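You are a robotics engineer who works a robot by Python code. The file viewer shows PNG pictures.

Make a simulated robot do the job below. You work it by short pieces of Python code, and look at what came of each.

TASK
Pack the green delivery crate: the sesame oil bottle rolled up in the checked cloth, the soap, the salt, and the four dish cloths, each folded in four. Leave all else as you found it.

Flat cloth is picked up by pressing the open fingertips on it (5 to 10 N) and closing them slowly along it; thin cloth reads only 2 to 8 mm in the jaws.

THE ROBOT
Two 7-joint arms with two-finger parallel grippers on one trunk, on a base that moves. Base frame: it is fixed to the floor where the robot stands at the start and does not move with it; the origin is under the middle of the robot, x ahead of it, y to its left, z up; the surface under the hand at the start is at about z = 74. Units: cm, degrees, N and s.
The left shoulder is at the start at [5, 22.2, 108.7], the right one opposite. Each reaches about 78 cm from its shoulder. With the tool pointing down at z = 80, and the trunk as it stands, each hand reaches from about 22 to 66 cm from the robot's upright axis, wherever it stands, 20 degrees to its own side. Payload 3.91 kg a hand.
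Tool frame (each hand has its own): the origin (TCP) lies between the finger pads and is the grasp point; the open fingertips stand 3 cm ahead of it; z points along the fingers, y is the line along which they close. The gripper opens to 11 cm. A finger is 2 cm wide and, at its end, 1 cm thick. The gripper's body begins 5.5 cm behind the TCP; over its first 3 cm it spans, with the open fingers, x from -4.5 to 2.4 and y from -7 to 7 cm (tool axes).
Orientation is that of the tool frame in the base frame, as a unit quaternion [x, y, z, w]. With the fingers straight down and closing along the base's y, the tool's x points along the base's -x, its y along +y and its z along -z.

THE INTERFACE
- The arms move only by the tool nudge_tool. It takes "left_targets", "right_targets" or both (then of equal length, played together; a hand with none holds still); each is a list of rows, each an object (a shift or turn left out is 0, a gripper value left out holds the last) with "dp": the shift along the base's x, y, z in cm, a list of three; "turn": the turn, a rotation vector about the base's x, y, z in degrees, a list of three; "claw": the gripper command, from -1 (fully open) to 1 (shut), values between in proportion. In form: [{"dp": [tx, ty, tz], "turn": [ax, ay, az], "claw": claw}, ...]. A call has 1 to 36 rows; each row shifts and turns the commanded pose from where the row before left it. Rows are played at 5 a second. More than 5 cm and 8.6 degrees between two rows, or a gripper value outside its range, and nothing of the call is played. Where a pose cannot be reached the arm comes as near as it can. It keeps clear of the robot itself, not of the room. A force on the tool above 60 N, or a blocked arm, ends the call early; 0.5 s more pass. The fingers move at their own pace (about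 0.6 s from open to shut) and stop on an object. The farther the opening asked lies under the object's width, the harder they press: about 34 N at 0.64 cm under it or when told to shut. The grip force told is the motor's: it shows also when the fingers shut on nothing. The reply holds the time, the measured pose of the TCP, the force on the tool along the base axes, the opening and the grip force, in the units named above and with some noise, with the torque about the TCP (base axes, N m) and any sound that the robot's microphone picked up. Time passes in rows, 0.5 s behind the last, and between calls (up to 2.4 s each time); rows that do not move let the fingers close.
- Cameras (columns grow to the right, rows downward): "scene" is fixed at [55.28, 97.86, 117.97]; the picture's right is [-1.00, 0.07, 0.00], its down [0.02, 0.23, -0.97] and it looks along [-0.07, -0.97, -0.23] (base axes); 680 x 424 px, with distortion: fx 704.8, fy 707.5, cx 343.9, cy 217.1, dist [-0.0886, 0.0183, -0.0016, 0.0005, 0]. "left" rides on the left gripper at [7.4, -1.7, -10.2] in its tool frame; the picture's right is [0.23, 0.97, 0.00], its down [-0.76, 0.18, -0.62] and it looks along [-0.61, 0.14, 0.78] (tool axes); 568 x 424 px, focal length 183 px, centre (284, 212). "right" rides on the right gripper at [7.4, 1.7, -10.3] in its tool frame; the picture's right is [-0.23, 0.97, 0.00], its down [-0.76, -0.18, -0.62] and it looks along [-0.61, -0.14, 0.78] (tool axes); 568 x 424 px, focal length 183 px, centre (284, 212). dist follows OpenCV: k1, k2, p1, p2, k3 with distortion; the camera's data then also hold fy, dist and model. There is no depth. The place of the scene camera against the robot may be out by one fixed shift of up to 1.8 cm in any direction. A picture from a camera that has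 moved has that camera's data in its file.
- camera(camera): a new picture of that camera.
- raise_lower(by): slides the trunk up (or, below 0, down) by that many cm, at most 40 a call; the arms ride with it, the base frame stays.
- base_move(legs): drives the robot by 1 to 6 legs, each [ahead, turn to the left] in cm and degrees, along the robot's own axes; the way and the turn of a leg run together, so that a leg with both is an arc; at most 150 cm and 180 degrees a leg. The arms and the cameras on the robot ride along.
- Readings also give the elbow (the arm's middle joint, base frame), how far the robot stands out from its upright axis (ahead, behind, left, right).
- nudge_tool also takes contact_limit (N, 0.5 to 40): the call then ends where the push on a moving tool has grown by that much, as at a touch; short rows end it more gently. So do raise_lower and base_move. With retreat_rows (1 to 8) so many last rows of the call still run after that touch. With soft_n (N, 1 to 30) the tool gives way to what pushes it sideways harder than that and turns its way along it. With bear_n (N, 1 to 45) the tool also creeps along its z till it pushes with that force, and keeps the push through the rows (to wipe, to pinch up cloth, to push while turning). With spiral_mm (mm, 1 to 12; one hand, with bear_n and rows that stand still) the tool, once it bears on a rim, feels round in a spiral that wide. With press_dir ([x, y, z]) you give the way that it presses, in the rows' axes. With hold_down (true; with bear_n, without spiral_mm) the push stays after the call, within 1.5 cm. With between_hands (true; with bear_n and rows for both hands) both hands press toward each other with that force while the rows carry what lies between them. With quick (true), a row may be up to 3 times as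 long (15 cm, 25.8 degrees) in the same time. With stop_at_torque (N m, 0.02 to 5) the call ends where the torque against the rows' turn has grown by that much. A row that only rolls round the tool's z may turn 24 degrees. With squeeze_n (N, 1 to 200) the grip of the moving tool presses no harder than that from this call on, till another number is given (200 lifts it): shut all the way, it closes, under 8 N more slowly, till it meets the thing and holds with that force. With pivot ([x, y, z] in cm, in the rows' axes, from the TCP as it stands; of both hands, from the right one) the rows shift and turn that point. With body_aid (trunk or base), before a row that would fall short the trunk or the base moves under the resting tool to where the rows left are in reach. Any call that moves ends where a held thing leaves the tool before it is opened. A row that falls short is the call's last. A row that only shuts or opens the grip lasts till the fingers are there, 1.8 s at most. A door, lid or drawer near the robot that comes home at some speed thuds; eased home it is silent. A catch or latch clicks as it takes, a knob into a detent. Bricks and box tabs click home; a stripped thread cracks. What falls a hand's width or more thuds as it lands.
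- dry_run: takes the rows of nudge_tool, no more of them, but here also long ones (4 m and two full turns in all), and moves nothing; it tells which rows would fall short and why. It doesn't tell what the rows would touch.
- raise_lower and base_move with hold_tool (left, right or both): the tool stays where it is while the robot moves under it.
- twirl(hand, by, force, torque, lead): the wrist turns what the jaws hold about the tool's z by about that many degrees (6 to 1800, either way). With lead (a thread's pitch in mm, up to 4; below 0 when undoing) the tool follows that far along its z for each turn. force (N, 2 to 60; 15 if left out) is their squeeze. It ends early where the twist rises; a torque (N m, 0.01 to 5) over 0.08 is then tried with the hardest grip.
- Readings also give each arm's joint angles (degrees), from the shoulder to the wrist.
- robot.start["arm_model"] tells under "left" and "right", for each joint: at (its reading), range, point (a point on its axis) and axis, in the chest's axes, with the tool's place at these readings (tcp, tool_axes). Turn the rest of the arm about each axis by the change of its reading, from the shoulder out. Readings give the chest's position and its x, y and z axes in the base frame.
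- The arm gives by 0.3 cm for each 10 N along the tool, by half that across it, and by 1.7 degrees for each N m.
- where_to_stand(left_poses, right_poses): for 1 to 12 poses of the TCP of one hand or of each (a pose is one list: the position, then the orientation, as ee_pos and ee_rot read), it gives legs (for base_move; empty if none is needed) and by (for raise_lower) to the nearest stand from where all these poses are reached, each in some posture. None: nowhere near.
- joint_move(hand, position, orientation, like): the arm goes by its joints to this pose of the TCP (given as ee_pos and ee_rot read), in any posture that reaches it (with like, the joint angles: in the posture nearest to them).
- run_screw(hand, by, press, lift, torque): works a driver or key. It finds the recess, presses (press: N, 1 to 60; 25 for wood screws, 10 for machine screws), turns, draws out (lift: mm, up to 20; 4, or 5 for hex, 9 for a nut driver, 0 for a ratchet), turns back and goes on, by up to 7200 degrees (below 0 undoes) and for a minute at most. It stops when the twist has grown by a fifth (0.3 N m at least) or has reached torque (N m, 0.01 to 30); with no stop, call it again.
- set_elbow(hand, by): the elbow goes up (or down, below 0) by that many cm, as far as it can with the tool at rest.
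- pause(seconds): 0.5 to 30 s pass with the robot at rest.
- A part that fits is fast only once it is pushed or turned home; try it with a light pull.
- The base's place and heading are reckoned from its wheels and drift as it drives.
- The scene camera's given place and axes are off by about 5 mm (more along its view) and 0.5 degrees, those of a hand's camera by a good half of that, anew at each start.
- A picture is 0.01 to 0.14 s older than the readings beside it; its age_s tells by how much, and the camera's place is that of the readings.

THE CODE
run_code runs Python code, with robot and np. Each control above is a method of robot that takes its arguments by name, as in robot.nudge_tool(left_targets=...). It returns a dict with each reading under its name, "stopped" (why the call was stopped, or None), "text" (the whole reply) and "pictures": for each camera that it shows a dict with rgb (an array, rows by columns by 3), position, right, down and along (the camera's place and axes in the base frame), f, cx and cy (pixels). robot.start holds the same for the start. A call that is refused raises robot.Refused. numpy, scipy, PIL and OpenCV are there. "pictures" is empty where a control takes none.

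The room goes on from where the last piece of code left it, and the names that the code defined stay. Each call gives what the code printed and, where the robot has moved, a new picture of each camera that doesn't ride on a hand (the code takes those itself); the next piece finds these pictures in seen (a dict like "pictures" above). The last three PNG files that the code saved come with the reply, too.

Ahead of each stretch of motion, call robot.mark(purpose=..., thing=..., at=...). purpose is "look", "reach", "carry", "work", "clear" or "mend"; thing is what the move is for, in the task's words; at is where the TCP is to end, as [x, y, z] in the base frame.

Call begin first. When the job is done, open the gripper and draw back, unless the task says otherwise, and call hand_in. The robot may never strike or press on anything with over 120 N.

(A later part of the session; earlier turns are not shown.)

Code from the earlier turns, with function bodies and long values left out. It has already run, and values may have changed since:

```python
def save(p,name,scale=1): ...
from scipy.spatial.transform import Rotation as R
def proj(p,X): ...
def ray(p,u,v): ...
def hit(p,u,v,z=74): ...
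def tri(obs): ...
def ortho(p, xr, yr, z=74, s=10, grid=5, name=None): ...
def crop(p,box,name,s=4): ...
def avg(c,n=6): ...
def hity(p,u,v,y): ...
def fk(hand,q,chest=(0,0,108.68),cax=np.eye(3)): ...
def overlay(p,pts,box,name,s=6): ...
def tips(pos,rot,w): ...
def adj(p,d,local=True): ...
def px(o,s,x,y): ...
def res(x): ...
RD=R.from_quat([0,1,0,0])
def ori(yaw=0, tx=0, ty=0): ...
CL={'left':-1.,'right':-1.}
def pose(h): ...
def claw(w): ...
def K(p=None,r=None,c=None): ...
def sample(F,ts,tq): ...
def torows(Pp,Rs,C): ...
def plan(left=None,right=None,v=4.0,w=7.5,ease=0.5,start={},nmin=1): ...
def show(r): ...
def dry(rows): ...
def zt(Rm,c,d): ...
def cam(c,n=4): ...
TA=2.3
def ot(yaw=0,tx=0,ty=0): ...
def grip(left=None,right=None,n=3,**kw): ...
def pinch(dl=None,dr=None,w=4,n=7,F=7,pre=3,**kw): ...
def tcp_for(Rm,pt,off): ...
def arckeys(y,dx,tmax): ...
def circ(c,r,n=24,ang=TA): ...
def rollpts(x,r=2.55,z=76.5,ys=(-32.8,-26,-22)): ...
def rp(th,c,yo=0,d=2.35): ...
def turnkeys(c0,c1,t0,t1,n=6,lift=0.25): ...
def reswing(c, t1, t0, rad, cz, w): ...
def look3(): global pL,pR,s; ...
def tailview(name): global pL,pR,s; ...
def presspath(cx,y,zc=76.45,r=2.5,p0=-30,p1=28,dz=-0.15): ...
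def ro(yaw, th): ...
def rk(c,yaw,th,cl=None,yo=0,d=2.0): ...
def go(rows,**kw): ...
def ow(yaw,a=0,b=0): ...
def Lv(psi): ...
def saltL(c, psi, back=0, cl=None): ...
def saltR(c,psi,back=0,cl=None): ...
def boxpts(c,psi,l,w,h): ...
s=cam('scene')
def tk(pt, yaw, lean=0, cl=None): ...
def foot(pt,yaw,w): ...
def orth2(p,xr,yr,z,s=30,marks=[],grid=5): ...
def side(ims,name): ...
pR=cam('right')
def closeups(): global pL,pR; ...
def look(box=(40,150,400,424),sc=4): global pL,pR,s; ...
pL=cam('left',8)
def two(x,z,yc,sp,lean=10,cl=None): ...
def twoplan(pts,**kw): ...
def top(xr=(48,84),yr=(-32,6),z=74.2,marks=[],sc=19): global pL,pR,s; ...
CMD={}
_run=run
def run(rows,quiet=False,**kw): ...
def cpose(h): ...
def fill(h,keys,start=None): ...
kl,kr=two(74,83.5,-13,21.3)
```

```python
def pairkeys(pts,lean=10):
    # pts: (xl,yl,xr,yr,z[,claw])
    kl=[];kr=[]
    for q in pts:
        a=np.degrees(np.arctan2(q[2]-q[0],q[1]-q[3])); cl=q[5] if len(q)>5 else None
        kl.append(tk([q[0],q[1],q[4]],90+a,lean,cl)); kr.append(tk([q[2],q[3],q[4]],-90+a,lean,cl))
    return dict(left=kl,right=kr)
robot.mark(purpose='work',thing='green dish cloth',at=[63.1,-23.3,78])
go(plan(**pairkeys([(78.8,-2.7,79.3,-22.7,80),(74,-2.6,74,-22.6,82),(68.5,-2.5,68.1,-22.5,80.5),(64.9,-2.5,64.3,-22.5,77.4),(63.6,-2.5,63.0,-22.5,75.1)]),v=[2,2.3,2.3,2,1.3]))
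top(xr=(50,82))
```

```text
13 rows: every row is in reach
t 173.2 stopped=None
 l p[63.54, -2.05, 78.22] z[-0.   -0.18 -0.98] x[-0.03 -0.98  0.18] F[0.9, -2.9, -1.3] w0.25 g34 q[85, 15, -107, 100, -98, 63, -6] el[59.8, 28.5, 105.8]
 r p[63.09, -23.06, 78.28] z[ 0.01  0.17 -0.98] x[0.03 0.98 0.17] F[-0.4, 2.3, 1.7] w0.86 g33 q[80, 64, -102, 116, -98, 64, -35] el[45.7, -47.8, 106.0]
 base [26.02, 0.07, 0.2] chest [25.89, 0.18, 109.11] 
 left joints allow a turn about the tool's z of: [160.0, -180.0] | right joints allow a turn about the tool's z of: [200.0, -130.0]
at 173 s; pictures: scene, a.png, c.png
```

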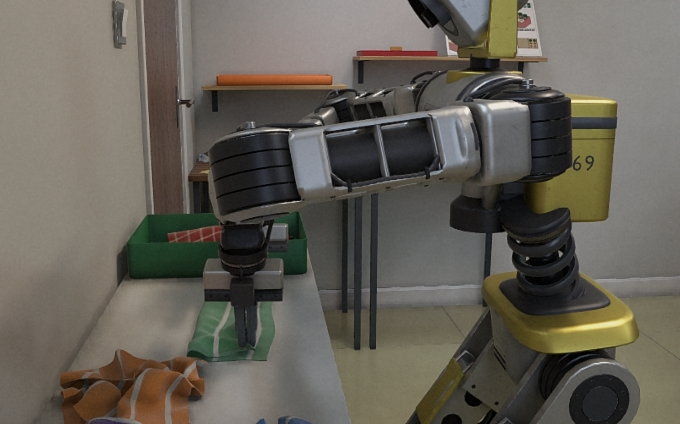

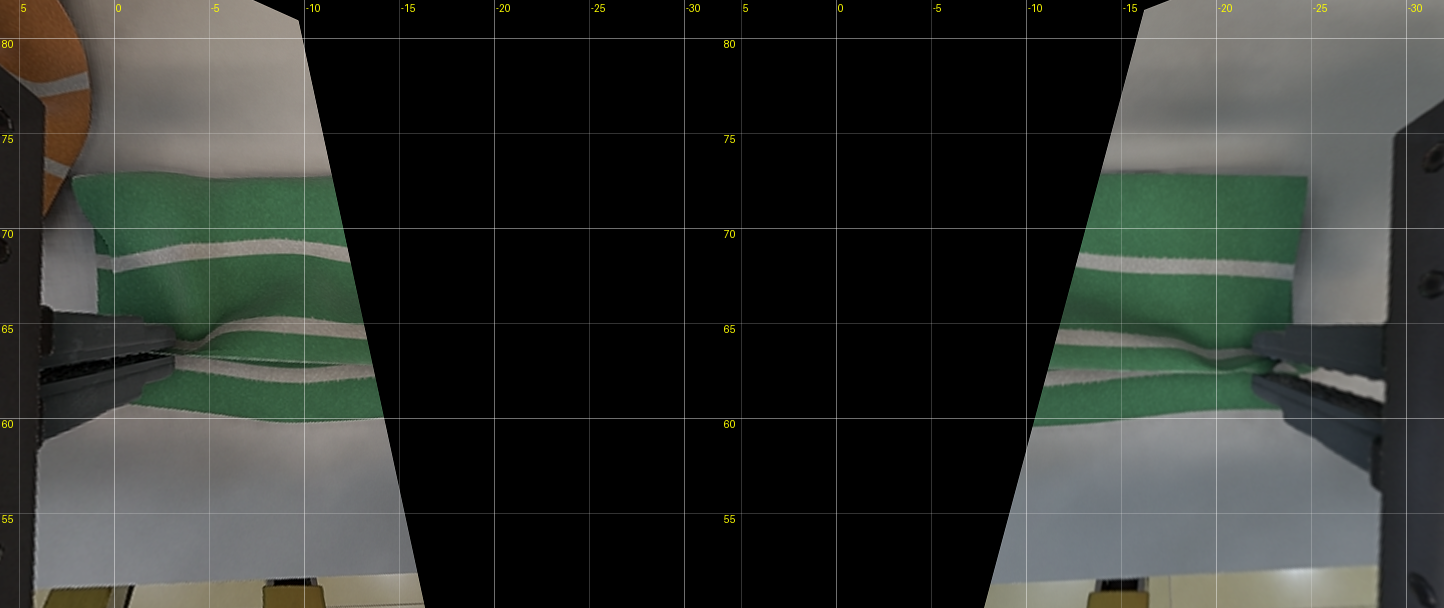

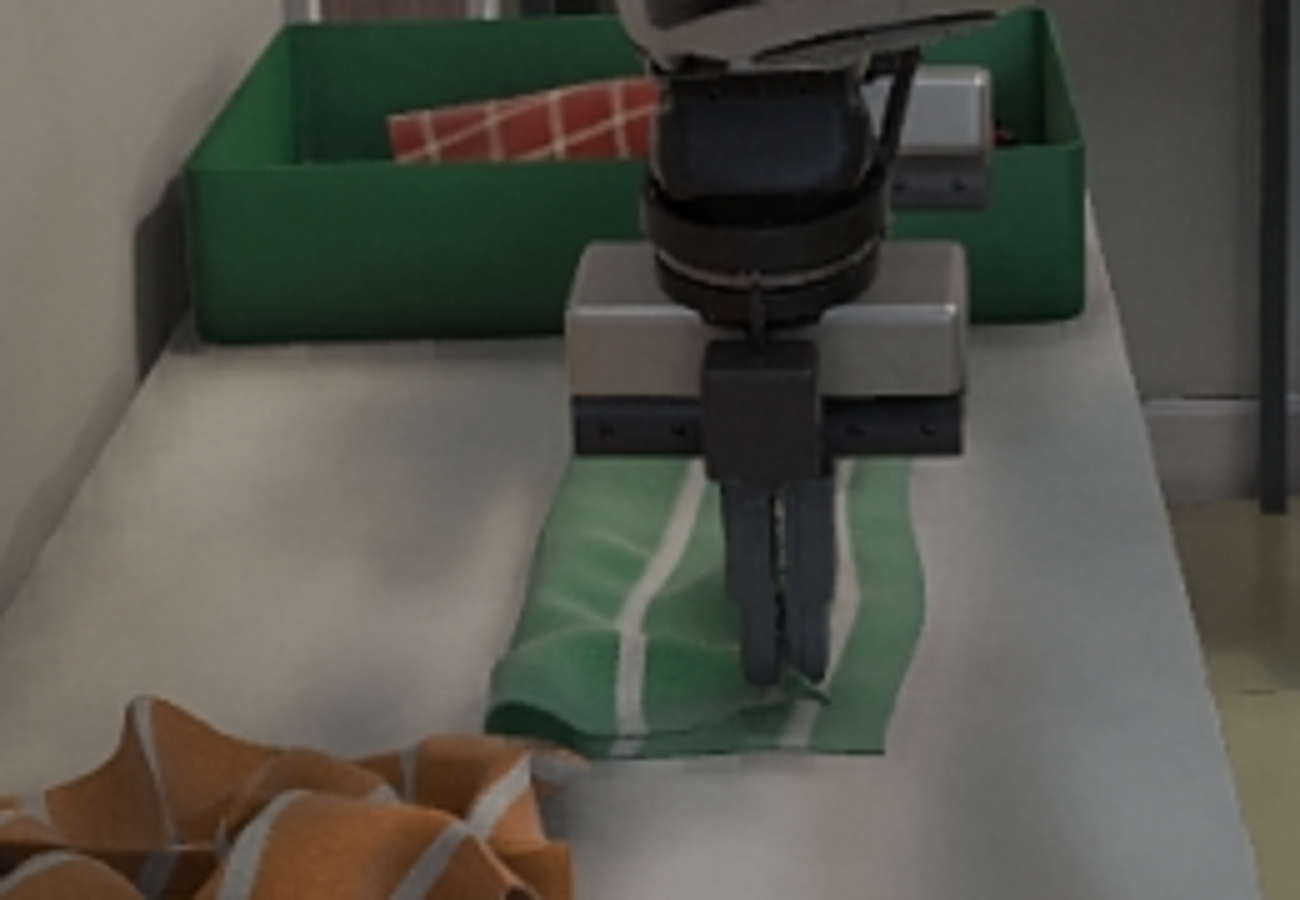

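```python
robot.mark(purpose='clear',thing='green dish cloth',at=[66,-8,90])
pk=pairkeys([(62.9,-2.4,62.3,-22.6,75.1,1),(61.5,-2.2,60.9,-22.8,75.1,claw(3)),(59.6,-2.0,59.0,-23,75.6,claw(3)),(58.8,-1,58.2,-23.5,79,claw(3))])
pk['left']+=[tk([63,10,86],90,10),tk([69,20,85],92,14)]
pk['right']+=[tk([62,-19,85],-55,6),tk([66.5,-8,87],-15,0)]
go(plan(**pk,v=[0.6,0.45,1,2,4,4],w=8))
top(xr=(50,82))
```

```text
24 rows: every row is in reach
t 178.7 stopped=None
 l p[69.05, 20.8, 88.13] z[ 0.01 -0.24 -0.97] x[ 0.03 -0.97  0.24] F[0.2, -1.4, -0.8] w3.10 g0 q[95, 56, -102, 106, -80, 71, -40] el[49.0, 46.0, 110.4]
 r p[66.45, -7.99, 89.92] z[ 0.01 -0.   -1.  ] x[-0.97  0.26 -0.01] F[1.7, 0.3, 0.3] w3.06 g0 q[94, 31, -96, 107, -88, 86, -89] el[57.6, -35.3, 111.0]
 base [26.02, 0.07, 0.2] chest [25.9, 0.18, 109.12] 
 left joints allow a turn about the tool's z of: [130.0, -210.0] | right joints allow a turn about the tool's z of: [260.0, -80.0]
at 179 s; pictures: scene, a.png, c.png
```

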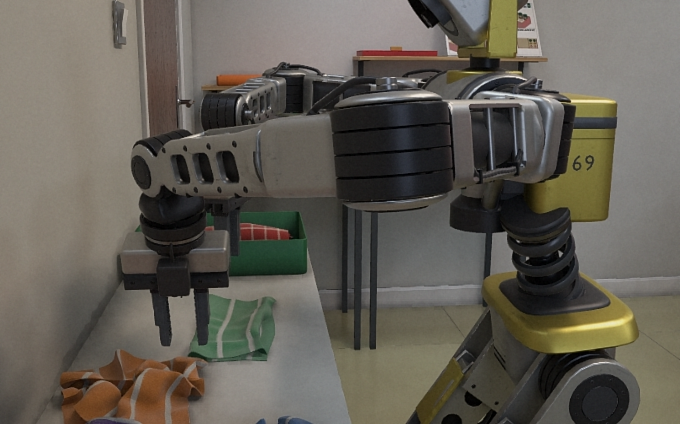

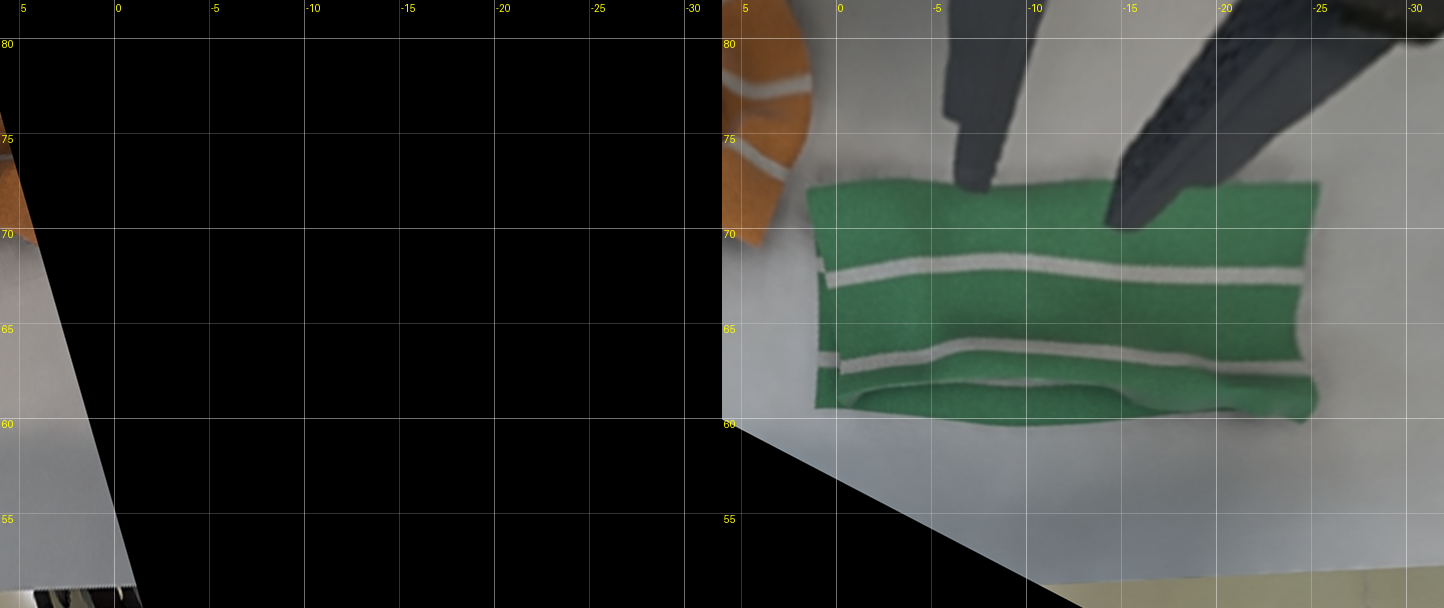

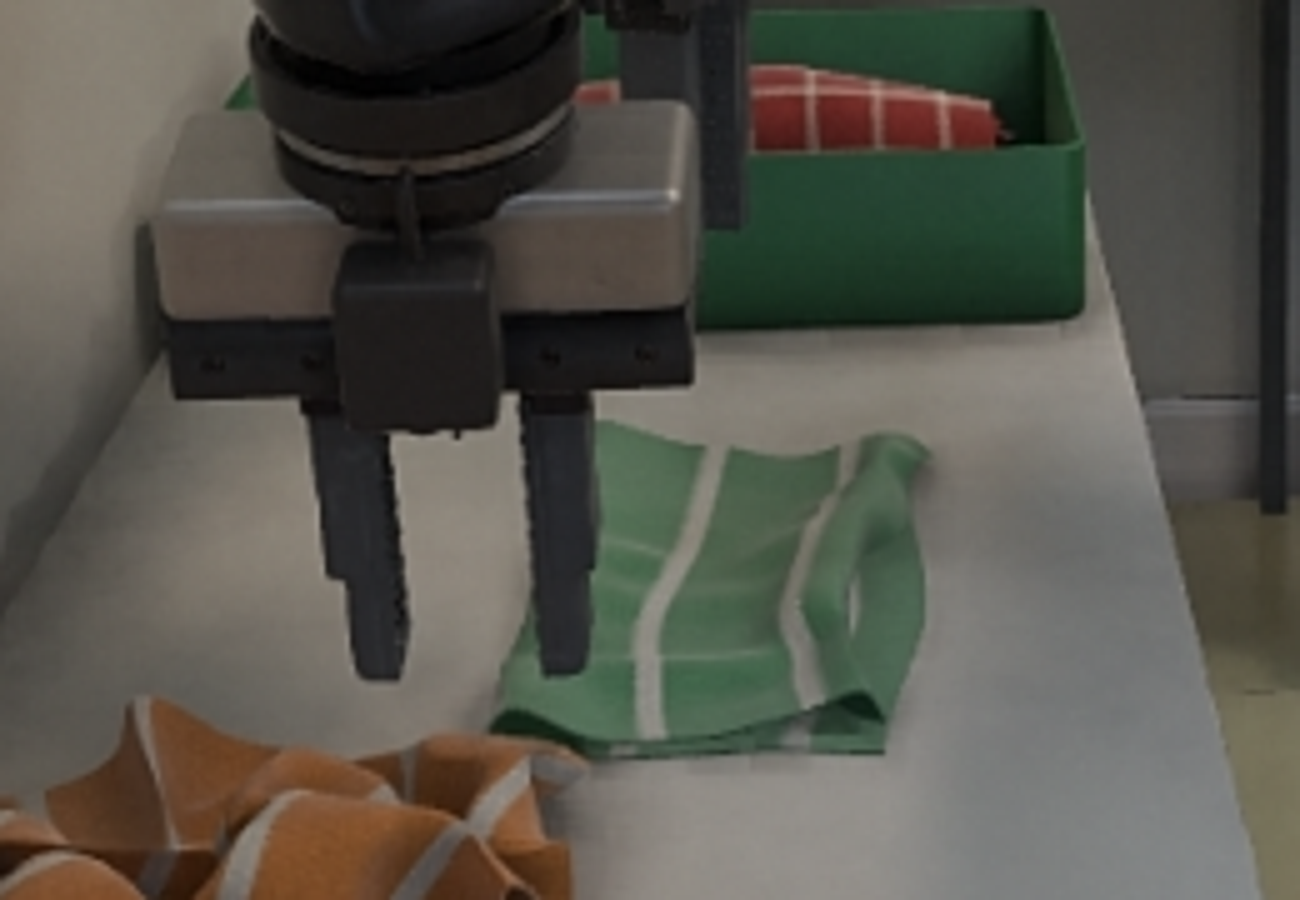

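```python
robot.mark(purpose='reach',thing='green dish cloth',at=[66.2,-0.3,77.2])
go(plan(right=[tk([66.2,-1.5,79],-3,0,claw(3.3)),tk([66.2,-0.35,74.45],0,0)],v=[3,1.8]),quiet=True)
r=pinch(dr=[0,-1.5,0],w=3.3,n=6)
pR=cam('right'); crop(pR,(134,20,434,240),'a.png',4)
```

```text
8 rows: every row is in reach
t 183.1 stopped=None
 l p[69.04, 20.83, 88.14] z[ 0.01 -0.24 -0.97] x[ 0.03 -0.97  0.24] F[0.1, -1.4, -1.3] w3.10 g0 q[95, 56, -102, 106, -80, 71, -40] el[49.0, 46.0, 110.4]
 r p[66.2, -1.86, 77.23] z[-0.    0.01 -1.  ] x[-1.    0.01  0.  ] F[-1.2, -0.4, 4.6] w0.18 g34 q[81, 18, -104, 95, -100, 74, -100] el[59.6, -29.0, 104.1]
 base [26.02, 0.07, 0.2] chest [25.88, 0.19, 109.11] 
 right joints allow a turn about the tool's z of: [300.0, -70.0]
at 183 s; pictures: scene, a.png
```

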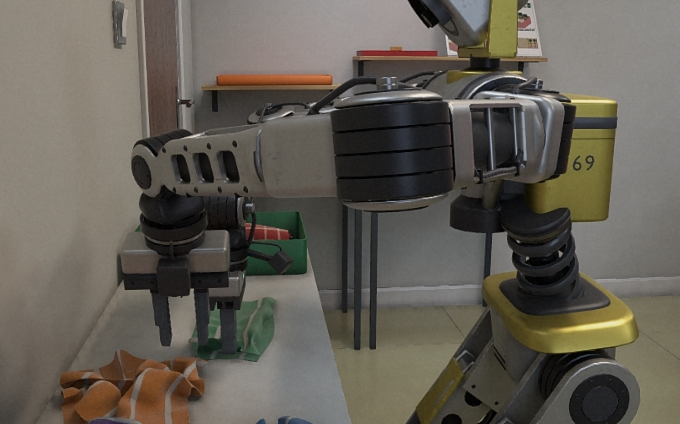

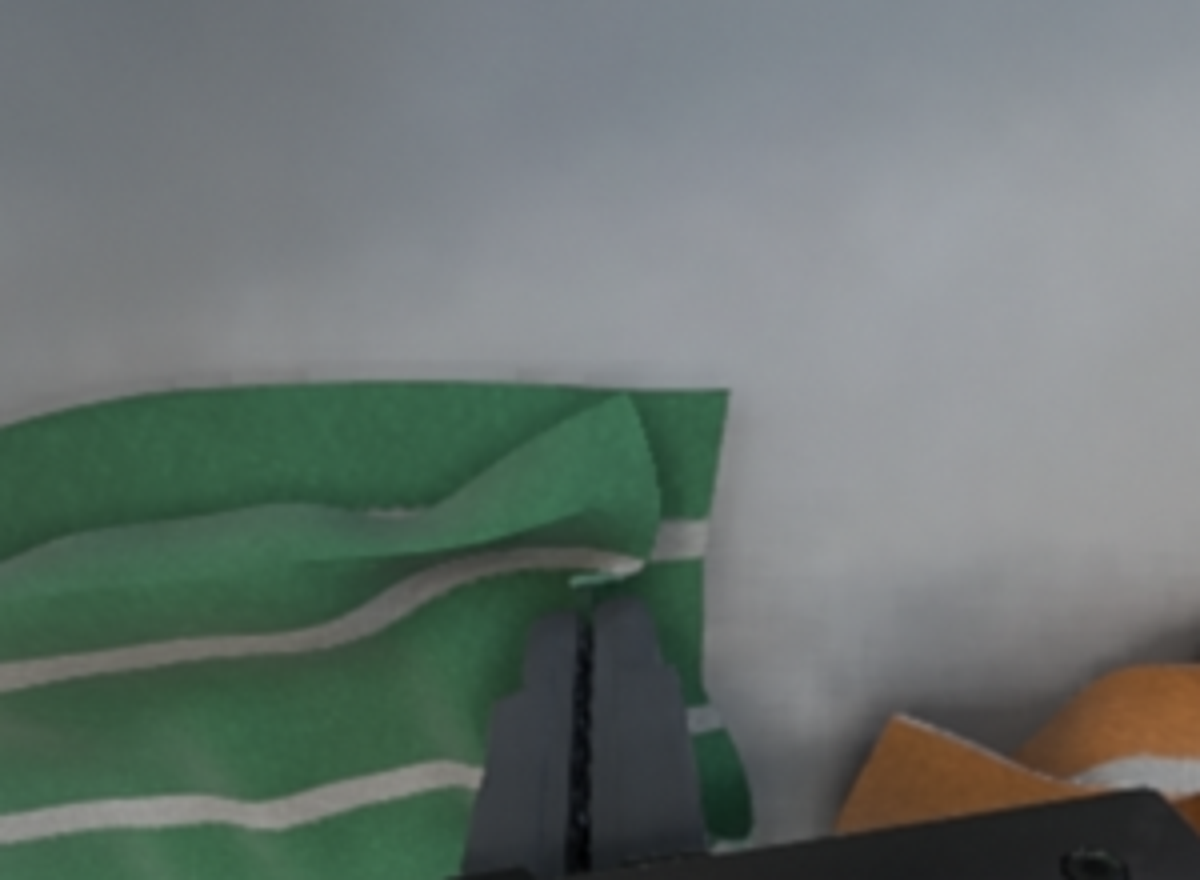

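```python
robot.mark(purpose='mend',thing='green dish cloth',at=[66.2,-2.4,77.1])
go(plan(right=[tk([66.2,-1.5,74.7],0,0,claw(1.6)),tk([66.2,-1.1,74.9],0,0,claw(2.7)),tk([66.2,-1.15,74.25],0,0,claw(2.7))],v=[0.3,0.25,0.4]),quiet=True)
r=pinch(dr=[0,-1.2,0],w=2.7,n=6,F=9,pre=4)
pR=cam('right'); crop(pR,(134,20,434,240),'a.png',4)
```

```text
7 rows: every row is in reach
t 187.2 stopped=None
 l p[69.02, 20.83, 88.15] z[ 0.01 -0.24 -0.97] x[ 0.03 -0.97  0.24] F[0.1, -1.4, -1.2] w3.10 g0 q[95, 56, -102, 106, -80, 71, -40] el[49.0, 46.0, 110.4]
 r p[66.25, -2.28, 77.18] z[ 0.01 -0.   -1.  ] x[-1.   -0.   -0.01] F[0.9, 1.5, 8.8] w0.22 g17 q[81, 18, -104, 96, -101, 74, -100] el[59.5, -29.2, 104.2]
 base [26.02, 0.07, 0.2] chest [25.85, 0.19, 109.11] 
 right joints allow a turn about the tool's z of: [300.0, -70.0]
at 187 s; pictures: scene, a.png
```

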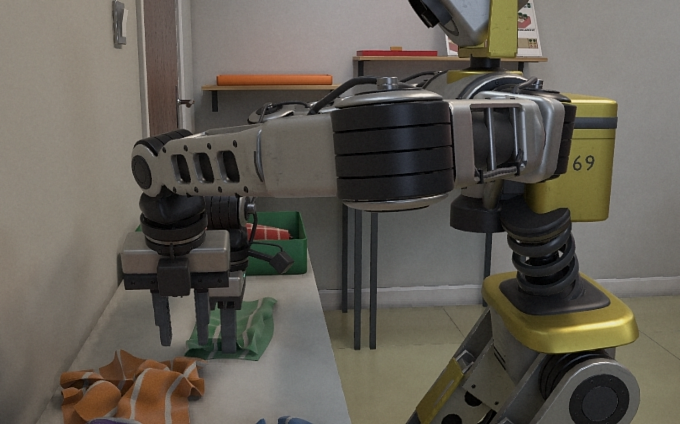

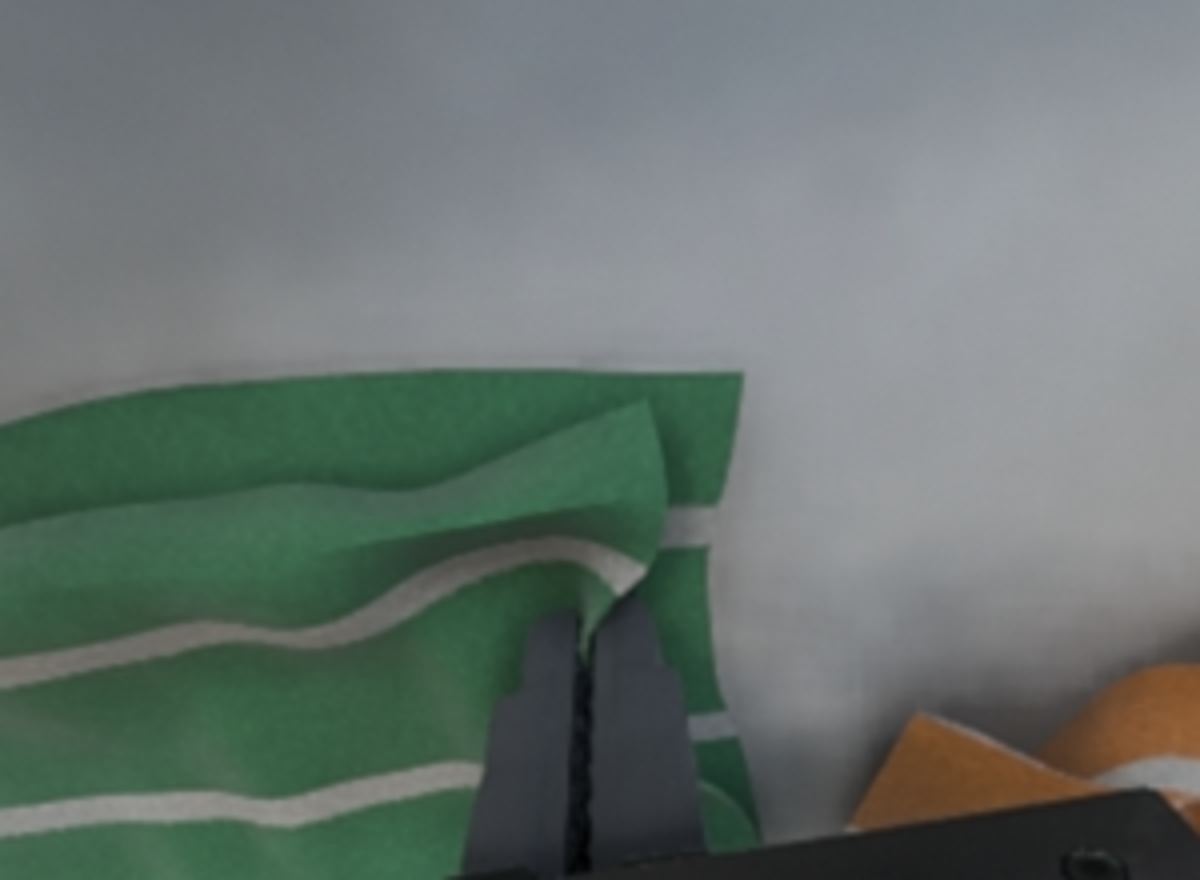

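```python
robot.mark(purpose='mend',thing='green dish cloth',at=[65.8,-11.9,77.2])
go(plan(right=[tk([66.2,-1.0,74.55],0,0,claw(2.7)),tk([66.2,1.2,74.7],0,0,claw(2.7)),tk([66.1,1.2,78],0,0,claw(3)),tk([65.9,-8,79],0,0,claw(4)),tk([65.8,-11.9,77],0,0,claw(4)),tk([65.8,-11.9,74.4],0,0,claw(4))],v=[0.45,1,2,3.5,3,1.5]),quiet=True)
pR=cam('right'); a=crop(pR,(84,20,484,240),'a.png',3)
r=pinch(dr=[0,0,0],w=4,n=8,F=9,pre=4)
pR=cam('right'); crop(pR,(84,20,484,240),'b.png',3)
```

```text
14 rows: every row is in reach
t 194.7 stopped=None
 l p[69.02, 20.82, 88.15] z[ 0.01 -0.24 -0.97] x[ 0.03 -0.97  0.24] F[0.5, -1.0, -1.0] w3.10 g0 q[95, 56, -102, 106, -80, 71, -40] el[49.0, 46.0, 110.4]
 r p[65.82, -12.06, 77.18] z[-0. -0. -1.] x[-1. -0.  0.] F[-0.6, -1.5, 9.6] w0.22 g34 q[81, 36, -104, 106, -102, 73, -107] el[56.0, -37.8, 104.8]
 base [26.02, 0.07, 0.2] chest [25.85, 0.18, 109.11] 
 right joints allow a turn about the tool's z of: [300.0, -60.0]
at 195 s; pictures: scene, a.png, b.png
```

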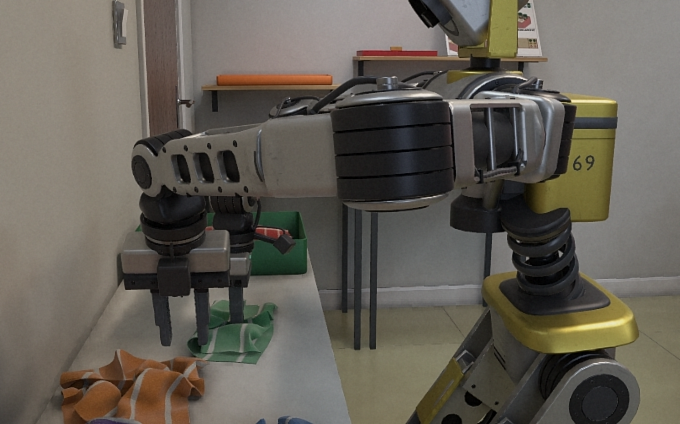

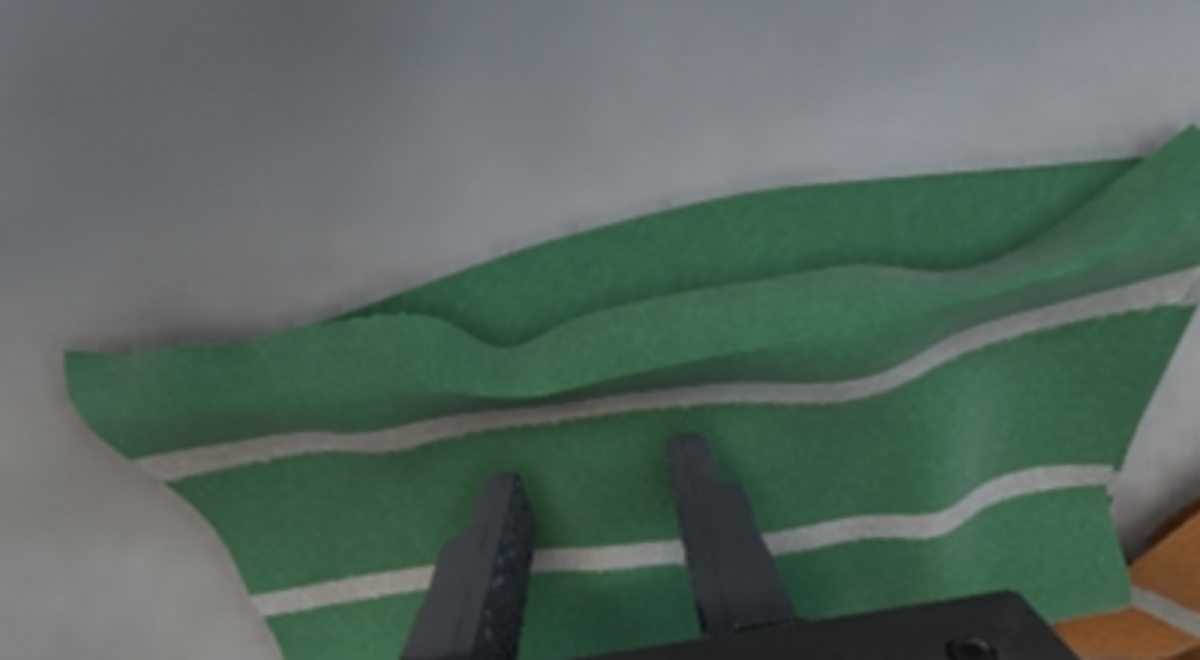

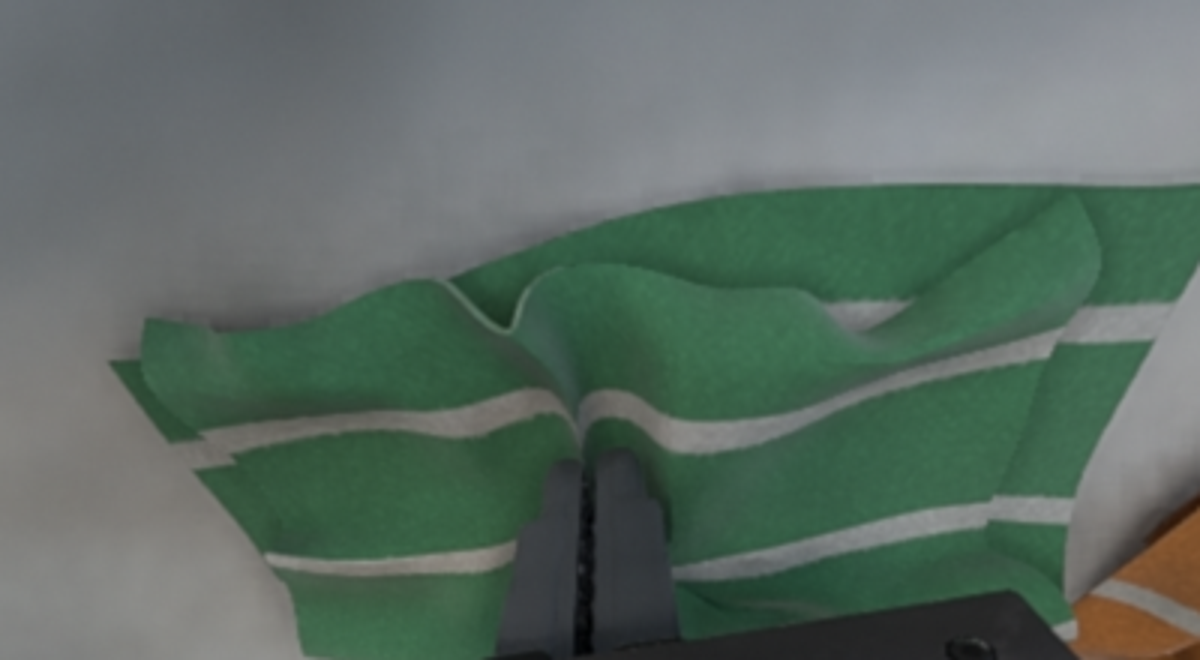

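```python
robot.mark(purpose='mend',thing='green dish cloth',at=[66.2,0,80])
run({'right':[{'claw':claw(w)} for w in (0.9,1.7,2.5,3.3,4.1,4.1)]},quiet=True)
pr,rr=pose('right'); CMD['right']=(pr-[0,0,0.25],rr)
go(plan(right=[tk([65.8,-11.9,77],0,0),tk([66,-6,80],0,0,claw(3.5)),tk([66.2,-1,79],0,0,claw(3.3))],v=[1.5,3,3]))
pR=cam('right',8); crop(pR,(34,20,434,240),'a.png',3); s=cam('scene'); crop(s,(150,270,310,380),'c.png',7)
orth2(pR,(56,76),(-28,6),74.2,36).save('b.png')
```

```text
7 rows: every row is in reach
t 218.2 stopped=None
 l p[69.06, 20.8, 88.14] z[ 0.01 -0.24 -0.97] x[ 0.03 -0.97  0.24] F[0.5, -1.5, -0.5] w3.10 g0 q[95, 56, -102, 106, -80, 71, -40] el[49.0, 46.0, 110.4]
 r p[66.06, -1.04, 81.82] z[-0.   -0.01 -1.  ] x[-1.    0.01  0.  ] F[-0.4, 0.3, 1.0] w3.46 g0 q[84, 17, -99, 97, -97, 80, -98] el[59.9, -28.7, 106.0]
 base [26.02, 0.07, 0.2] chest [25.9, 0.17, 109.11] 
 right joints allow a turn about the tool's z of: [270.0, -70.0]
at 218 s; pictures: scene, a.png, c.png, b.png
```

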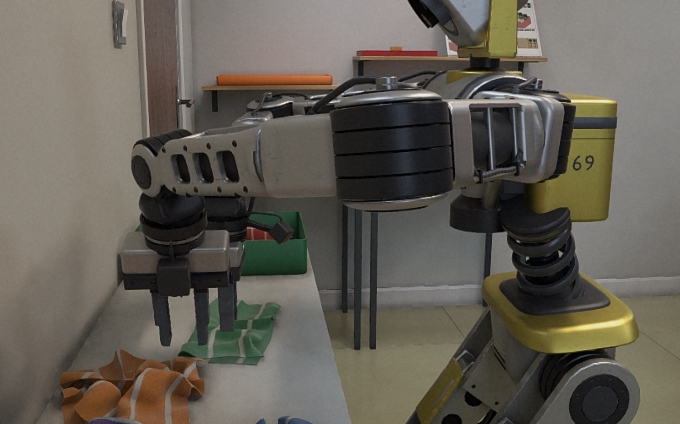

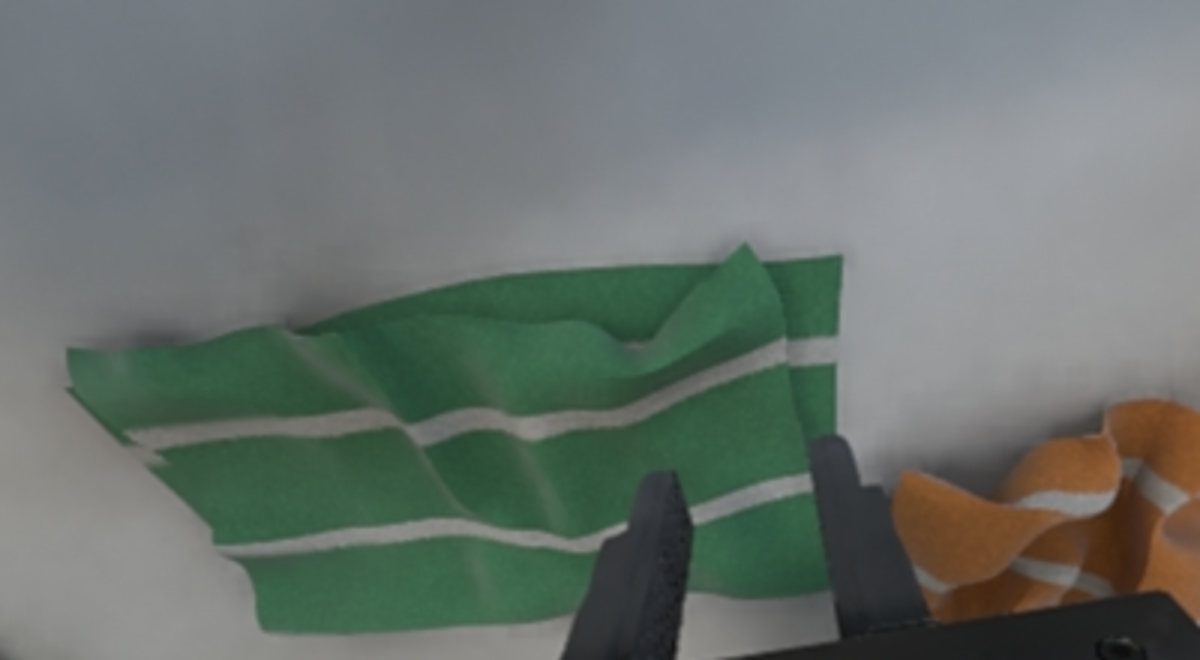

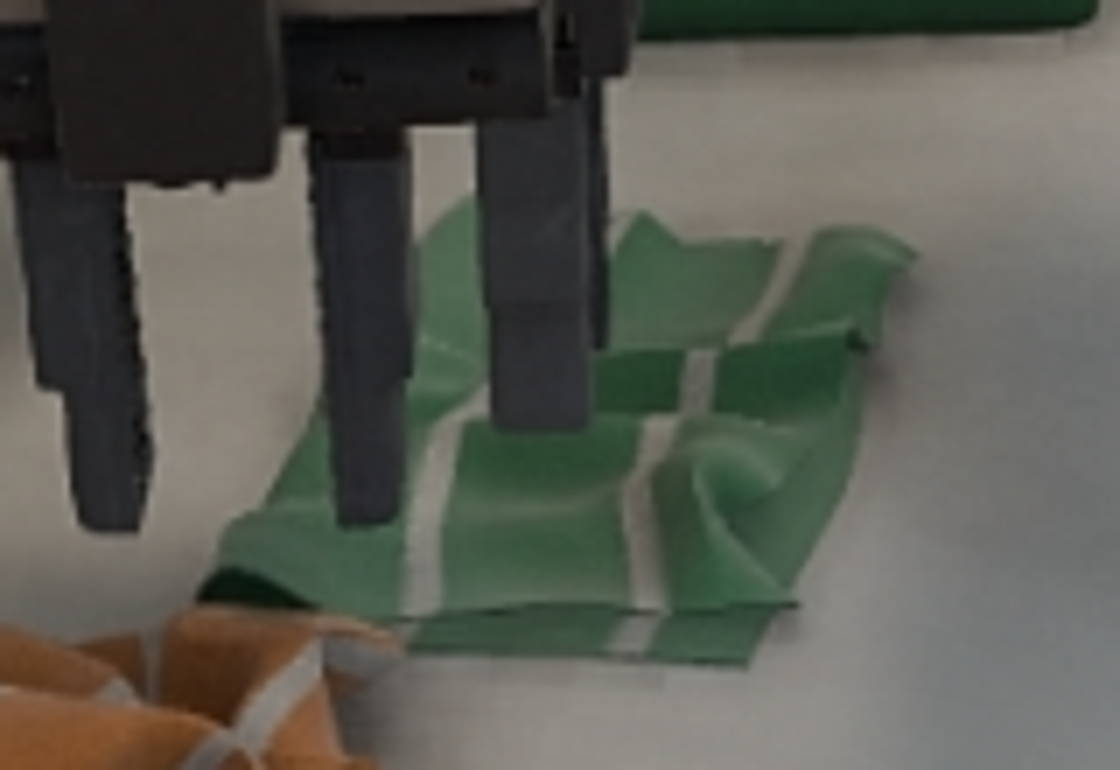

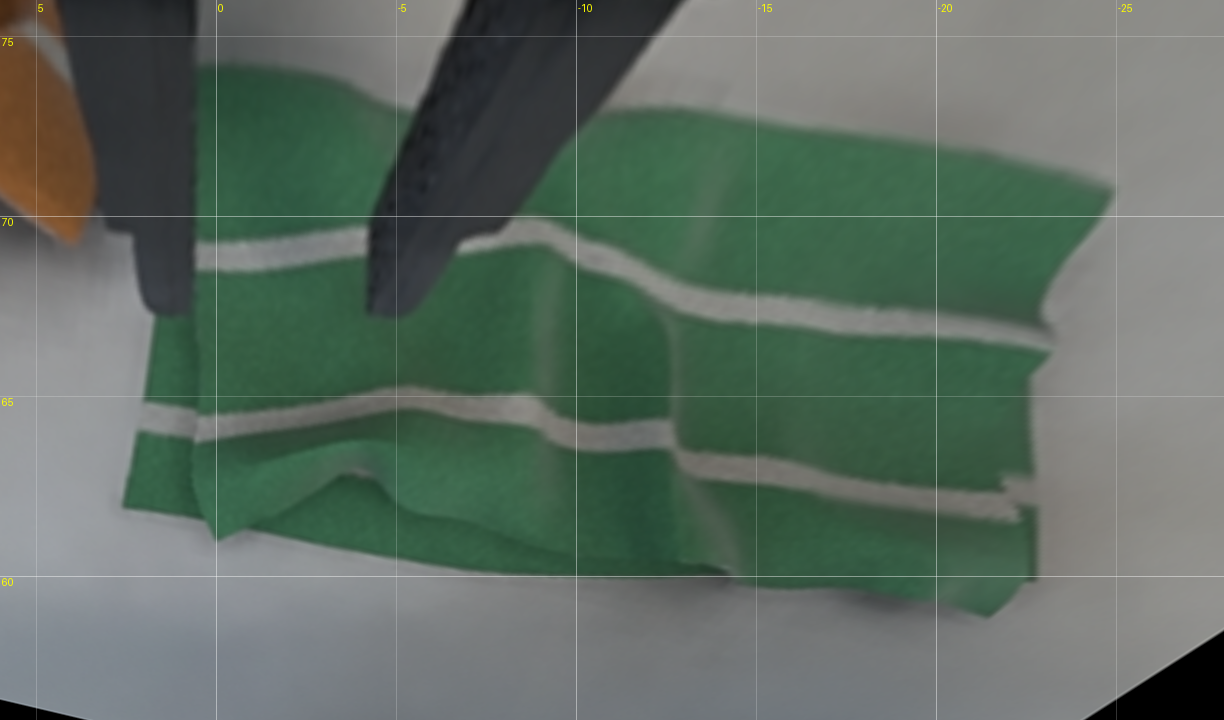

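```python
def sk(pt,yaw,b,cl=None,lean=0):
    # fingertip centre at pt, hand rolled by b about its own x (b<0: the +y finger is lower)
    o=R.from_euler('z',yaw,degrees=True)*R.from_euler('y',lean,degrees=True)*R.from_euler('x',b,degrees=True)*RD
    return K(tcp_for(o,pt,[0,0,3]),o,cl)
robot.mark(purpose='reach',thing='green dish cloth',at=[66.6,-1.9,77.2])
go(plan(right=[sk([66.7,-0.45,74.45],-6,-3,claw(3.1))],v=1.5),quiet=True)
r=pinch(dr=-1.4*Lv(84),w=3.1,n=7,F=11,pre=4)
pR=cam('right'); crop(pR,(134,20,434,240),'a.png',4)
```

```text
4 rows: every row is in reach
t 222.5 stopped=None
 l p[69.02, 20.83, 88.14] z[ 0.01 -0.24 -0.97] x[ 0.03 -0.97  0.24] F[0.6, -1.7, -0.7] w3.10 g0 q[95, 56, -102, 106, -80, 71, -40] el[49.0, 46.0, 110.4]
 r p[66.67, -1.5, 77.19] z[-0.   -0.04 -1.  ] x[-0.99  0.1  -0.  ] F[0.1, 1.8, 9.4] w0.22 g16 q[80, 15, -102, 92, -101, 78, -94] el[59.8, -27.7, 103.7]
 base [26.02, 0.07, 0.2] chest [25.85, 0.19, 109.11] 
 right joints allow a turn about the tool's z of: [290.0, -70.0]
at 223 s; pictures: scene, a.png
```

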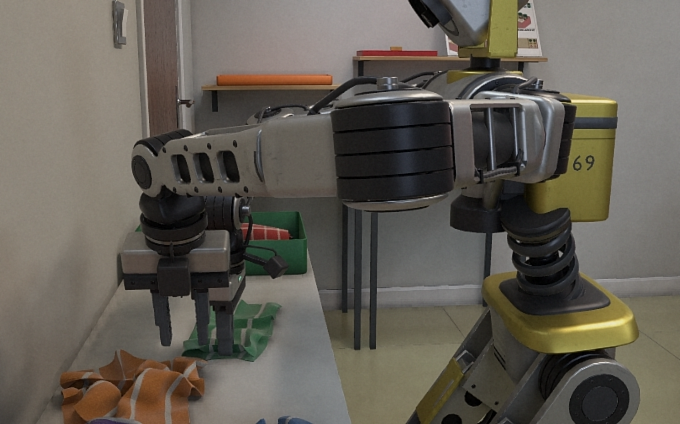

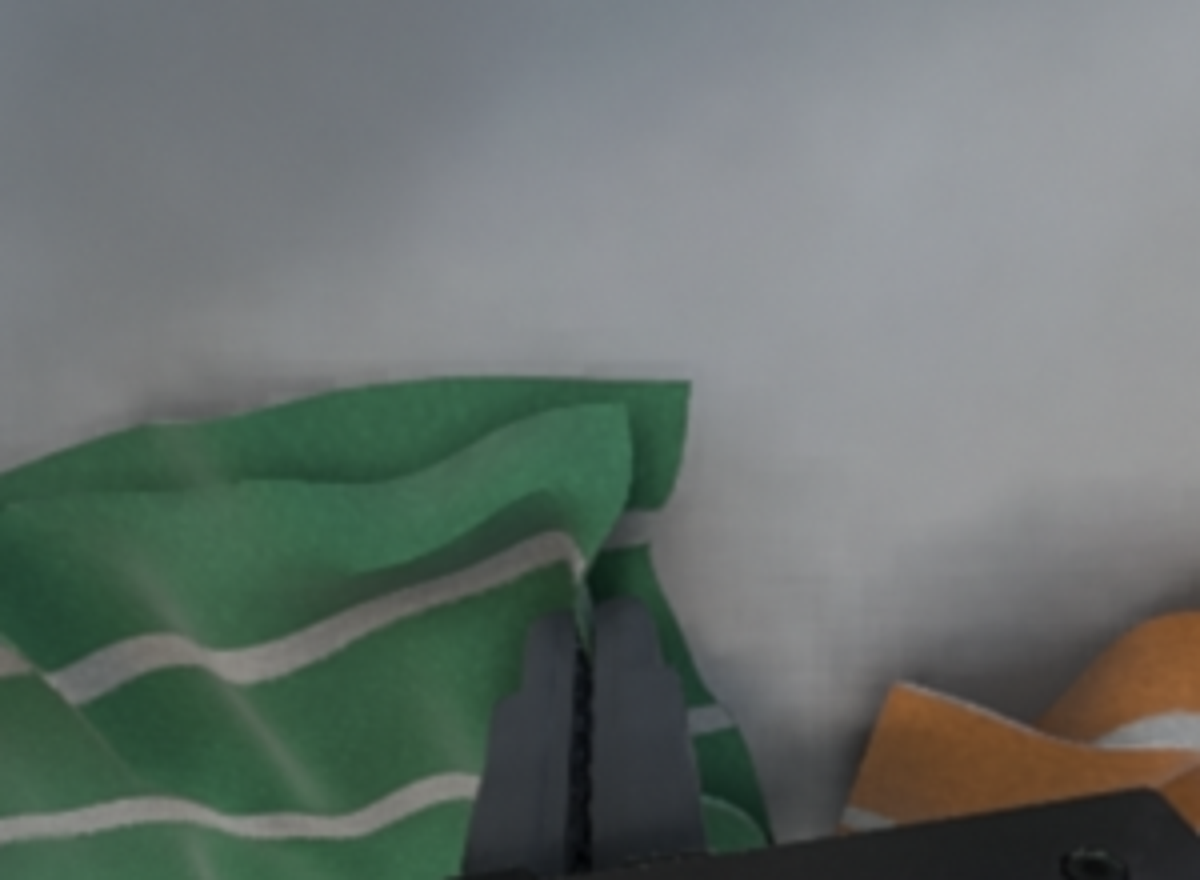

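```python
pr,rr=pose('right'); CMD['right']=(pr-[0,0,0.28],rr)
robot.mark(purpose='work',thing='green dish cloth',at=[65,-20,78])
go(plan(right=[sk([66.6,-2.0,76],-6,-3),sk([66.4,-3.6,79],-6,0)],v=[1,1.5]))
pR=cam('right'); crop(pR,(134,20,434,240),'a.png',4); s=cam('scene'); crop(s,(150,270,310,380),'c.png',7)
```

```text
6 rows: every row is in reach
t 224.1 stopped=None
 l p[69.06, 20.82, 88.14] z[ 0.01 -0.24 -0.97] x[ 0.03 -0.97  0.24] F[0.8, -1.4, -1.1] w3.10 g0 q[95, 56, -102, 106, -80, 71, -40] el[49.0, 46.0, 110.4]
 r p[66.38, -3.83, 81.78] z[-0.   -0.01 -1.  ] x[-0.99  0.1   0.  ] F[0.6, 0.3, 0.5] w0.22 g16 q[84, 22, -99, 100, -97, 81, -95] el[59.3, -31.0, 106.1]
 base [26.02, 0.07, 0.2] chest [25.9, 0.18, 109.11] 
 right joints allow a turn about the tool's z of: [270.0, -70.0]
at 224 s; pictures: scene, a.png, c.png
```

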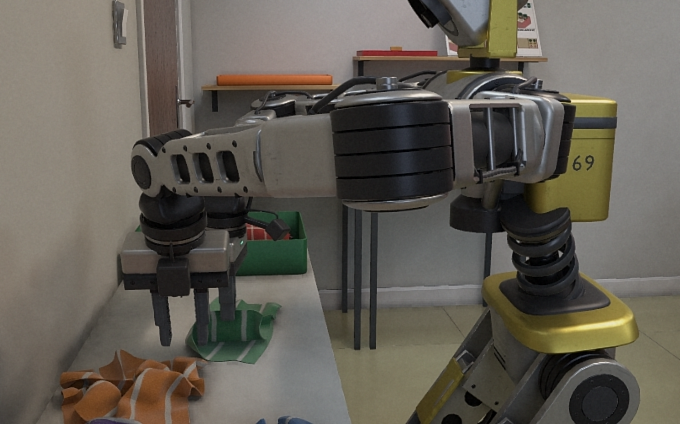

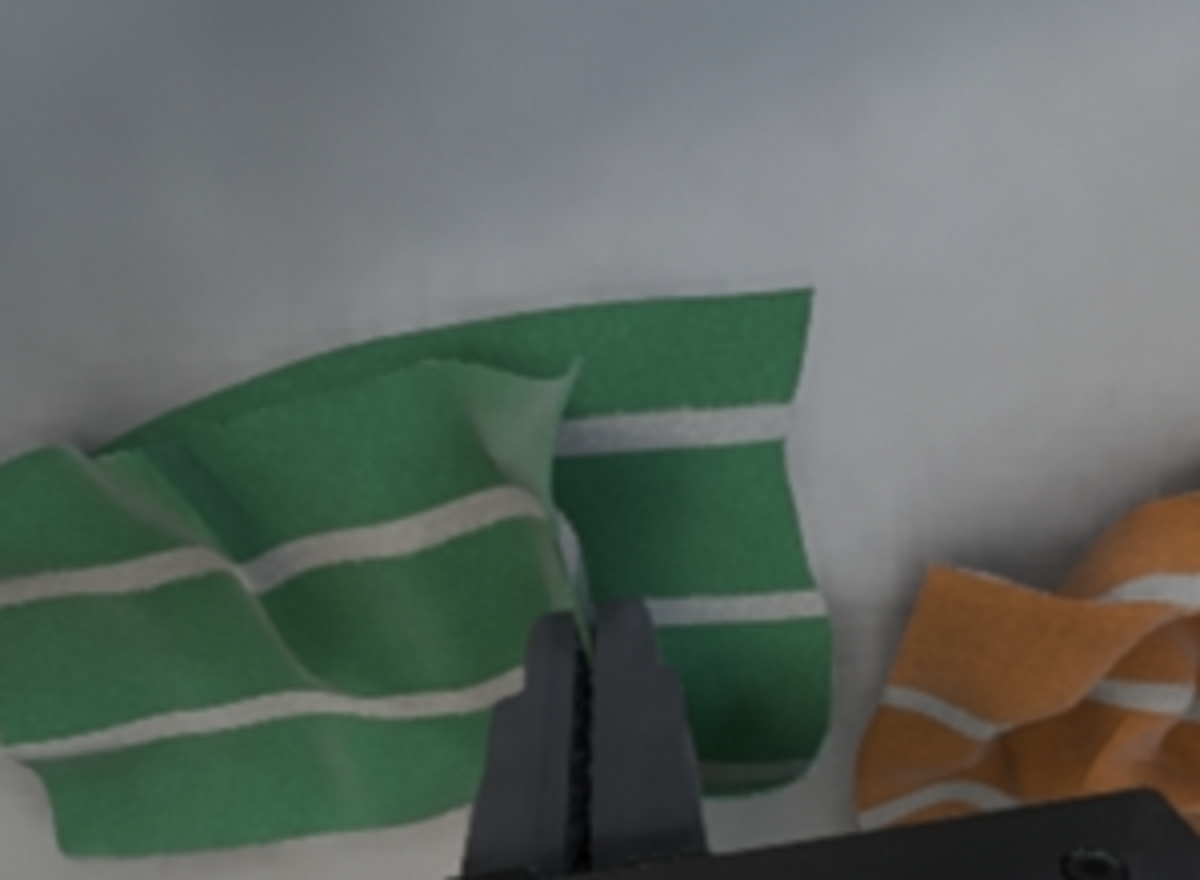

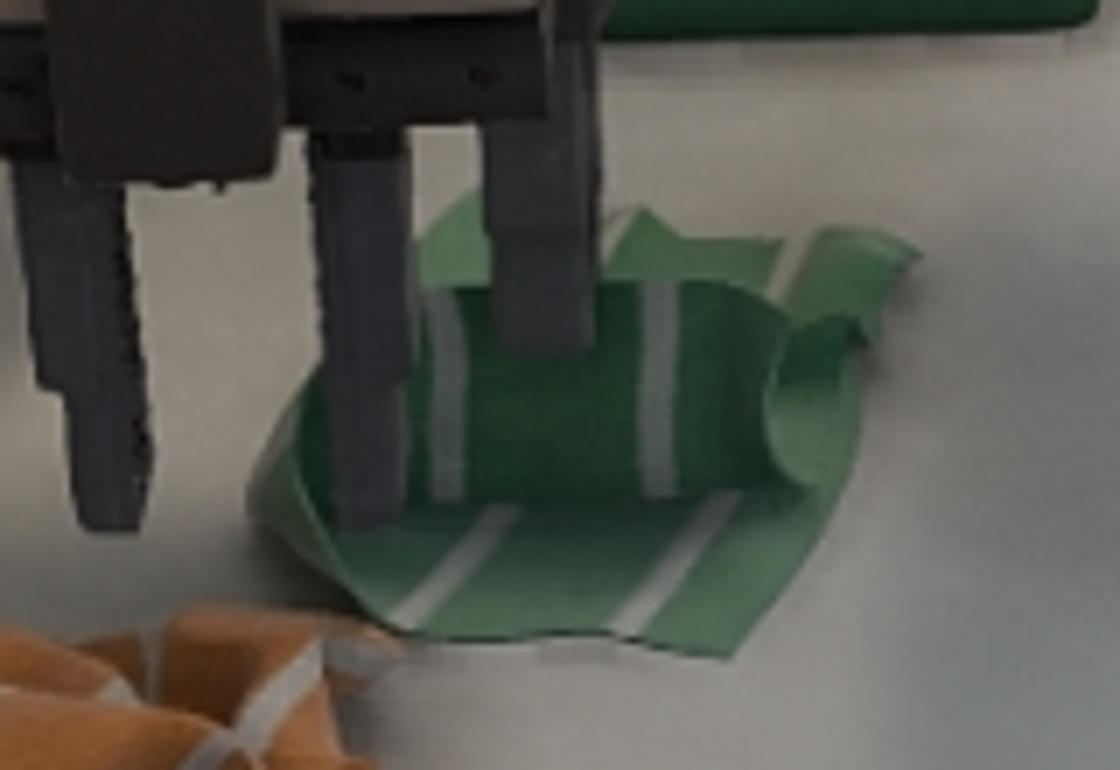

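```python
orth2(pR,(56,76),(-28,6),74.15,36).save('b.png')
```

```text
at 224 s; pictures: b.png
```

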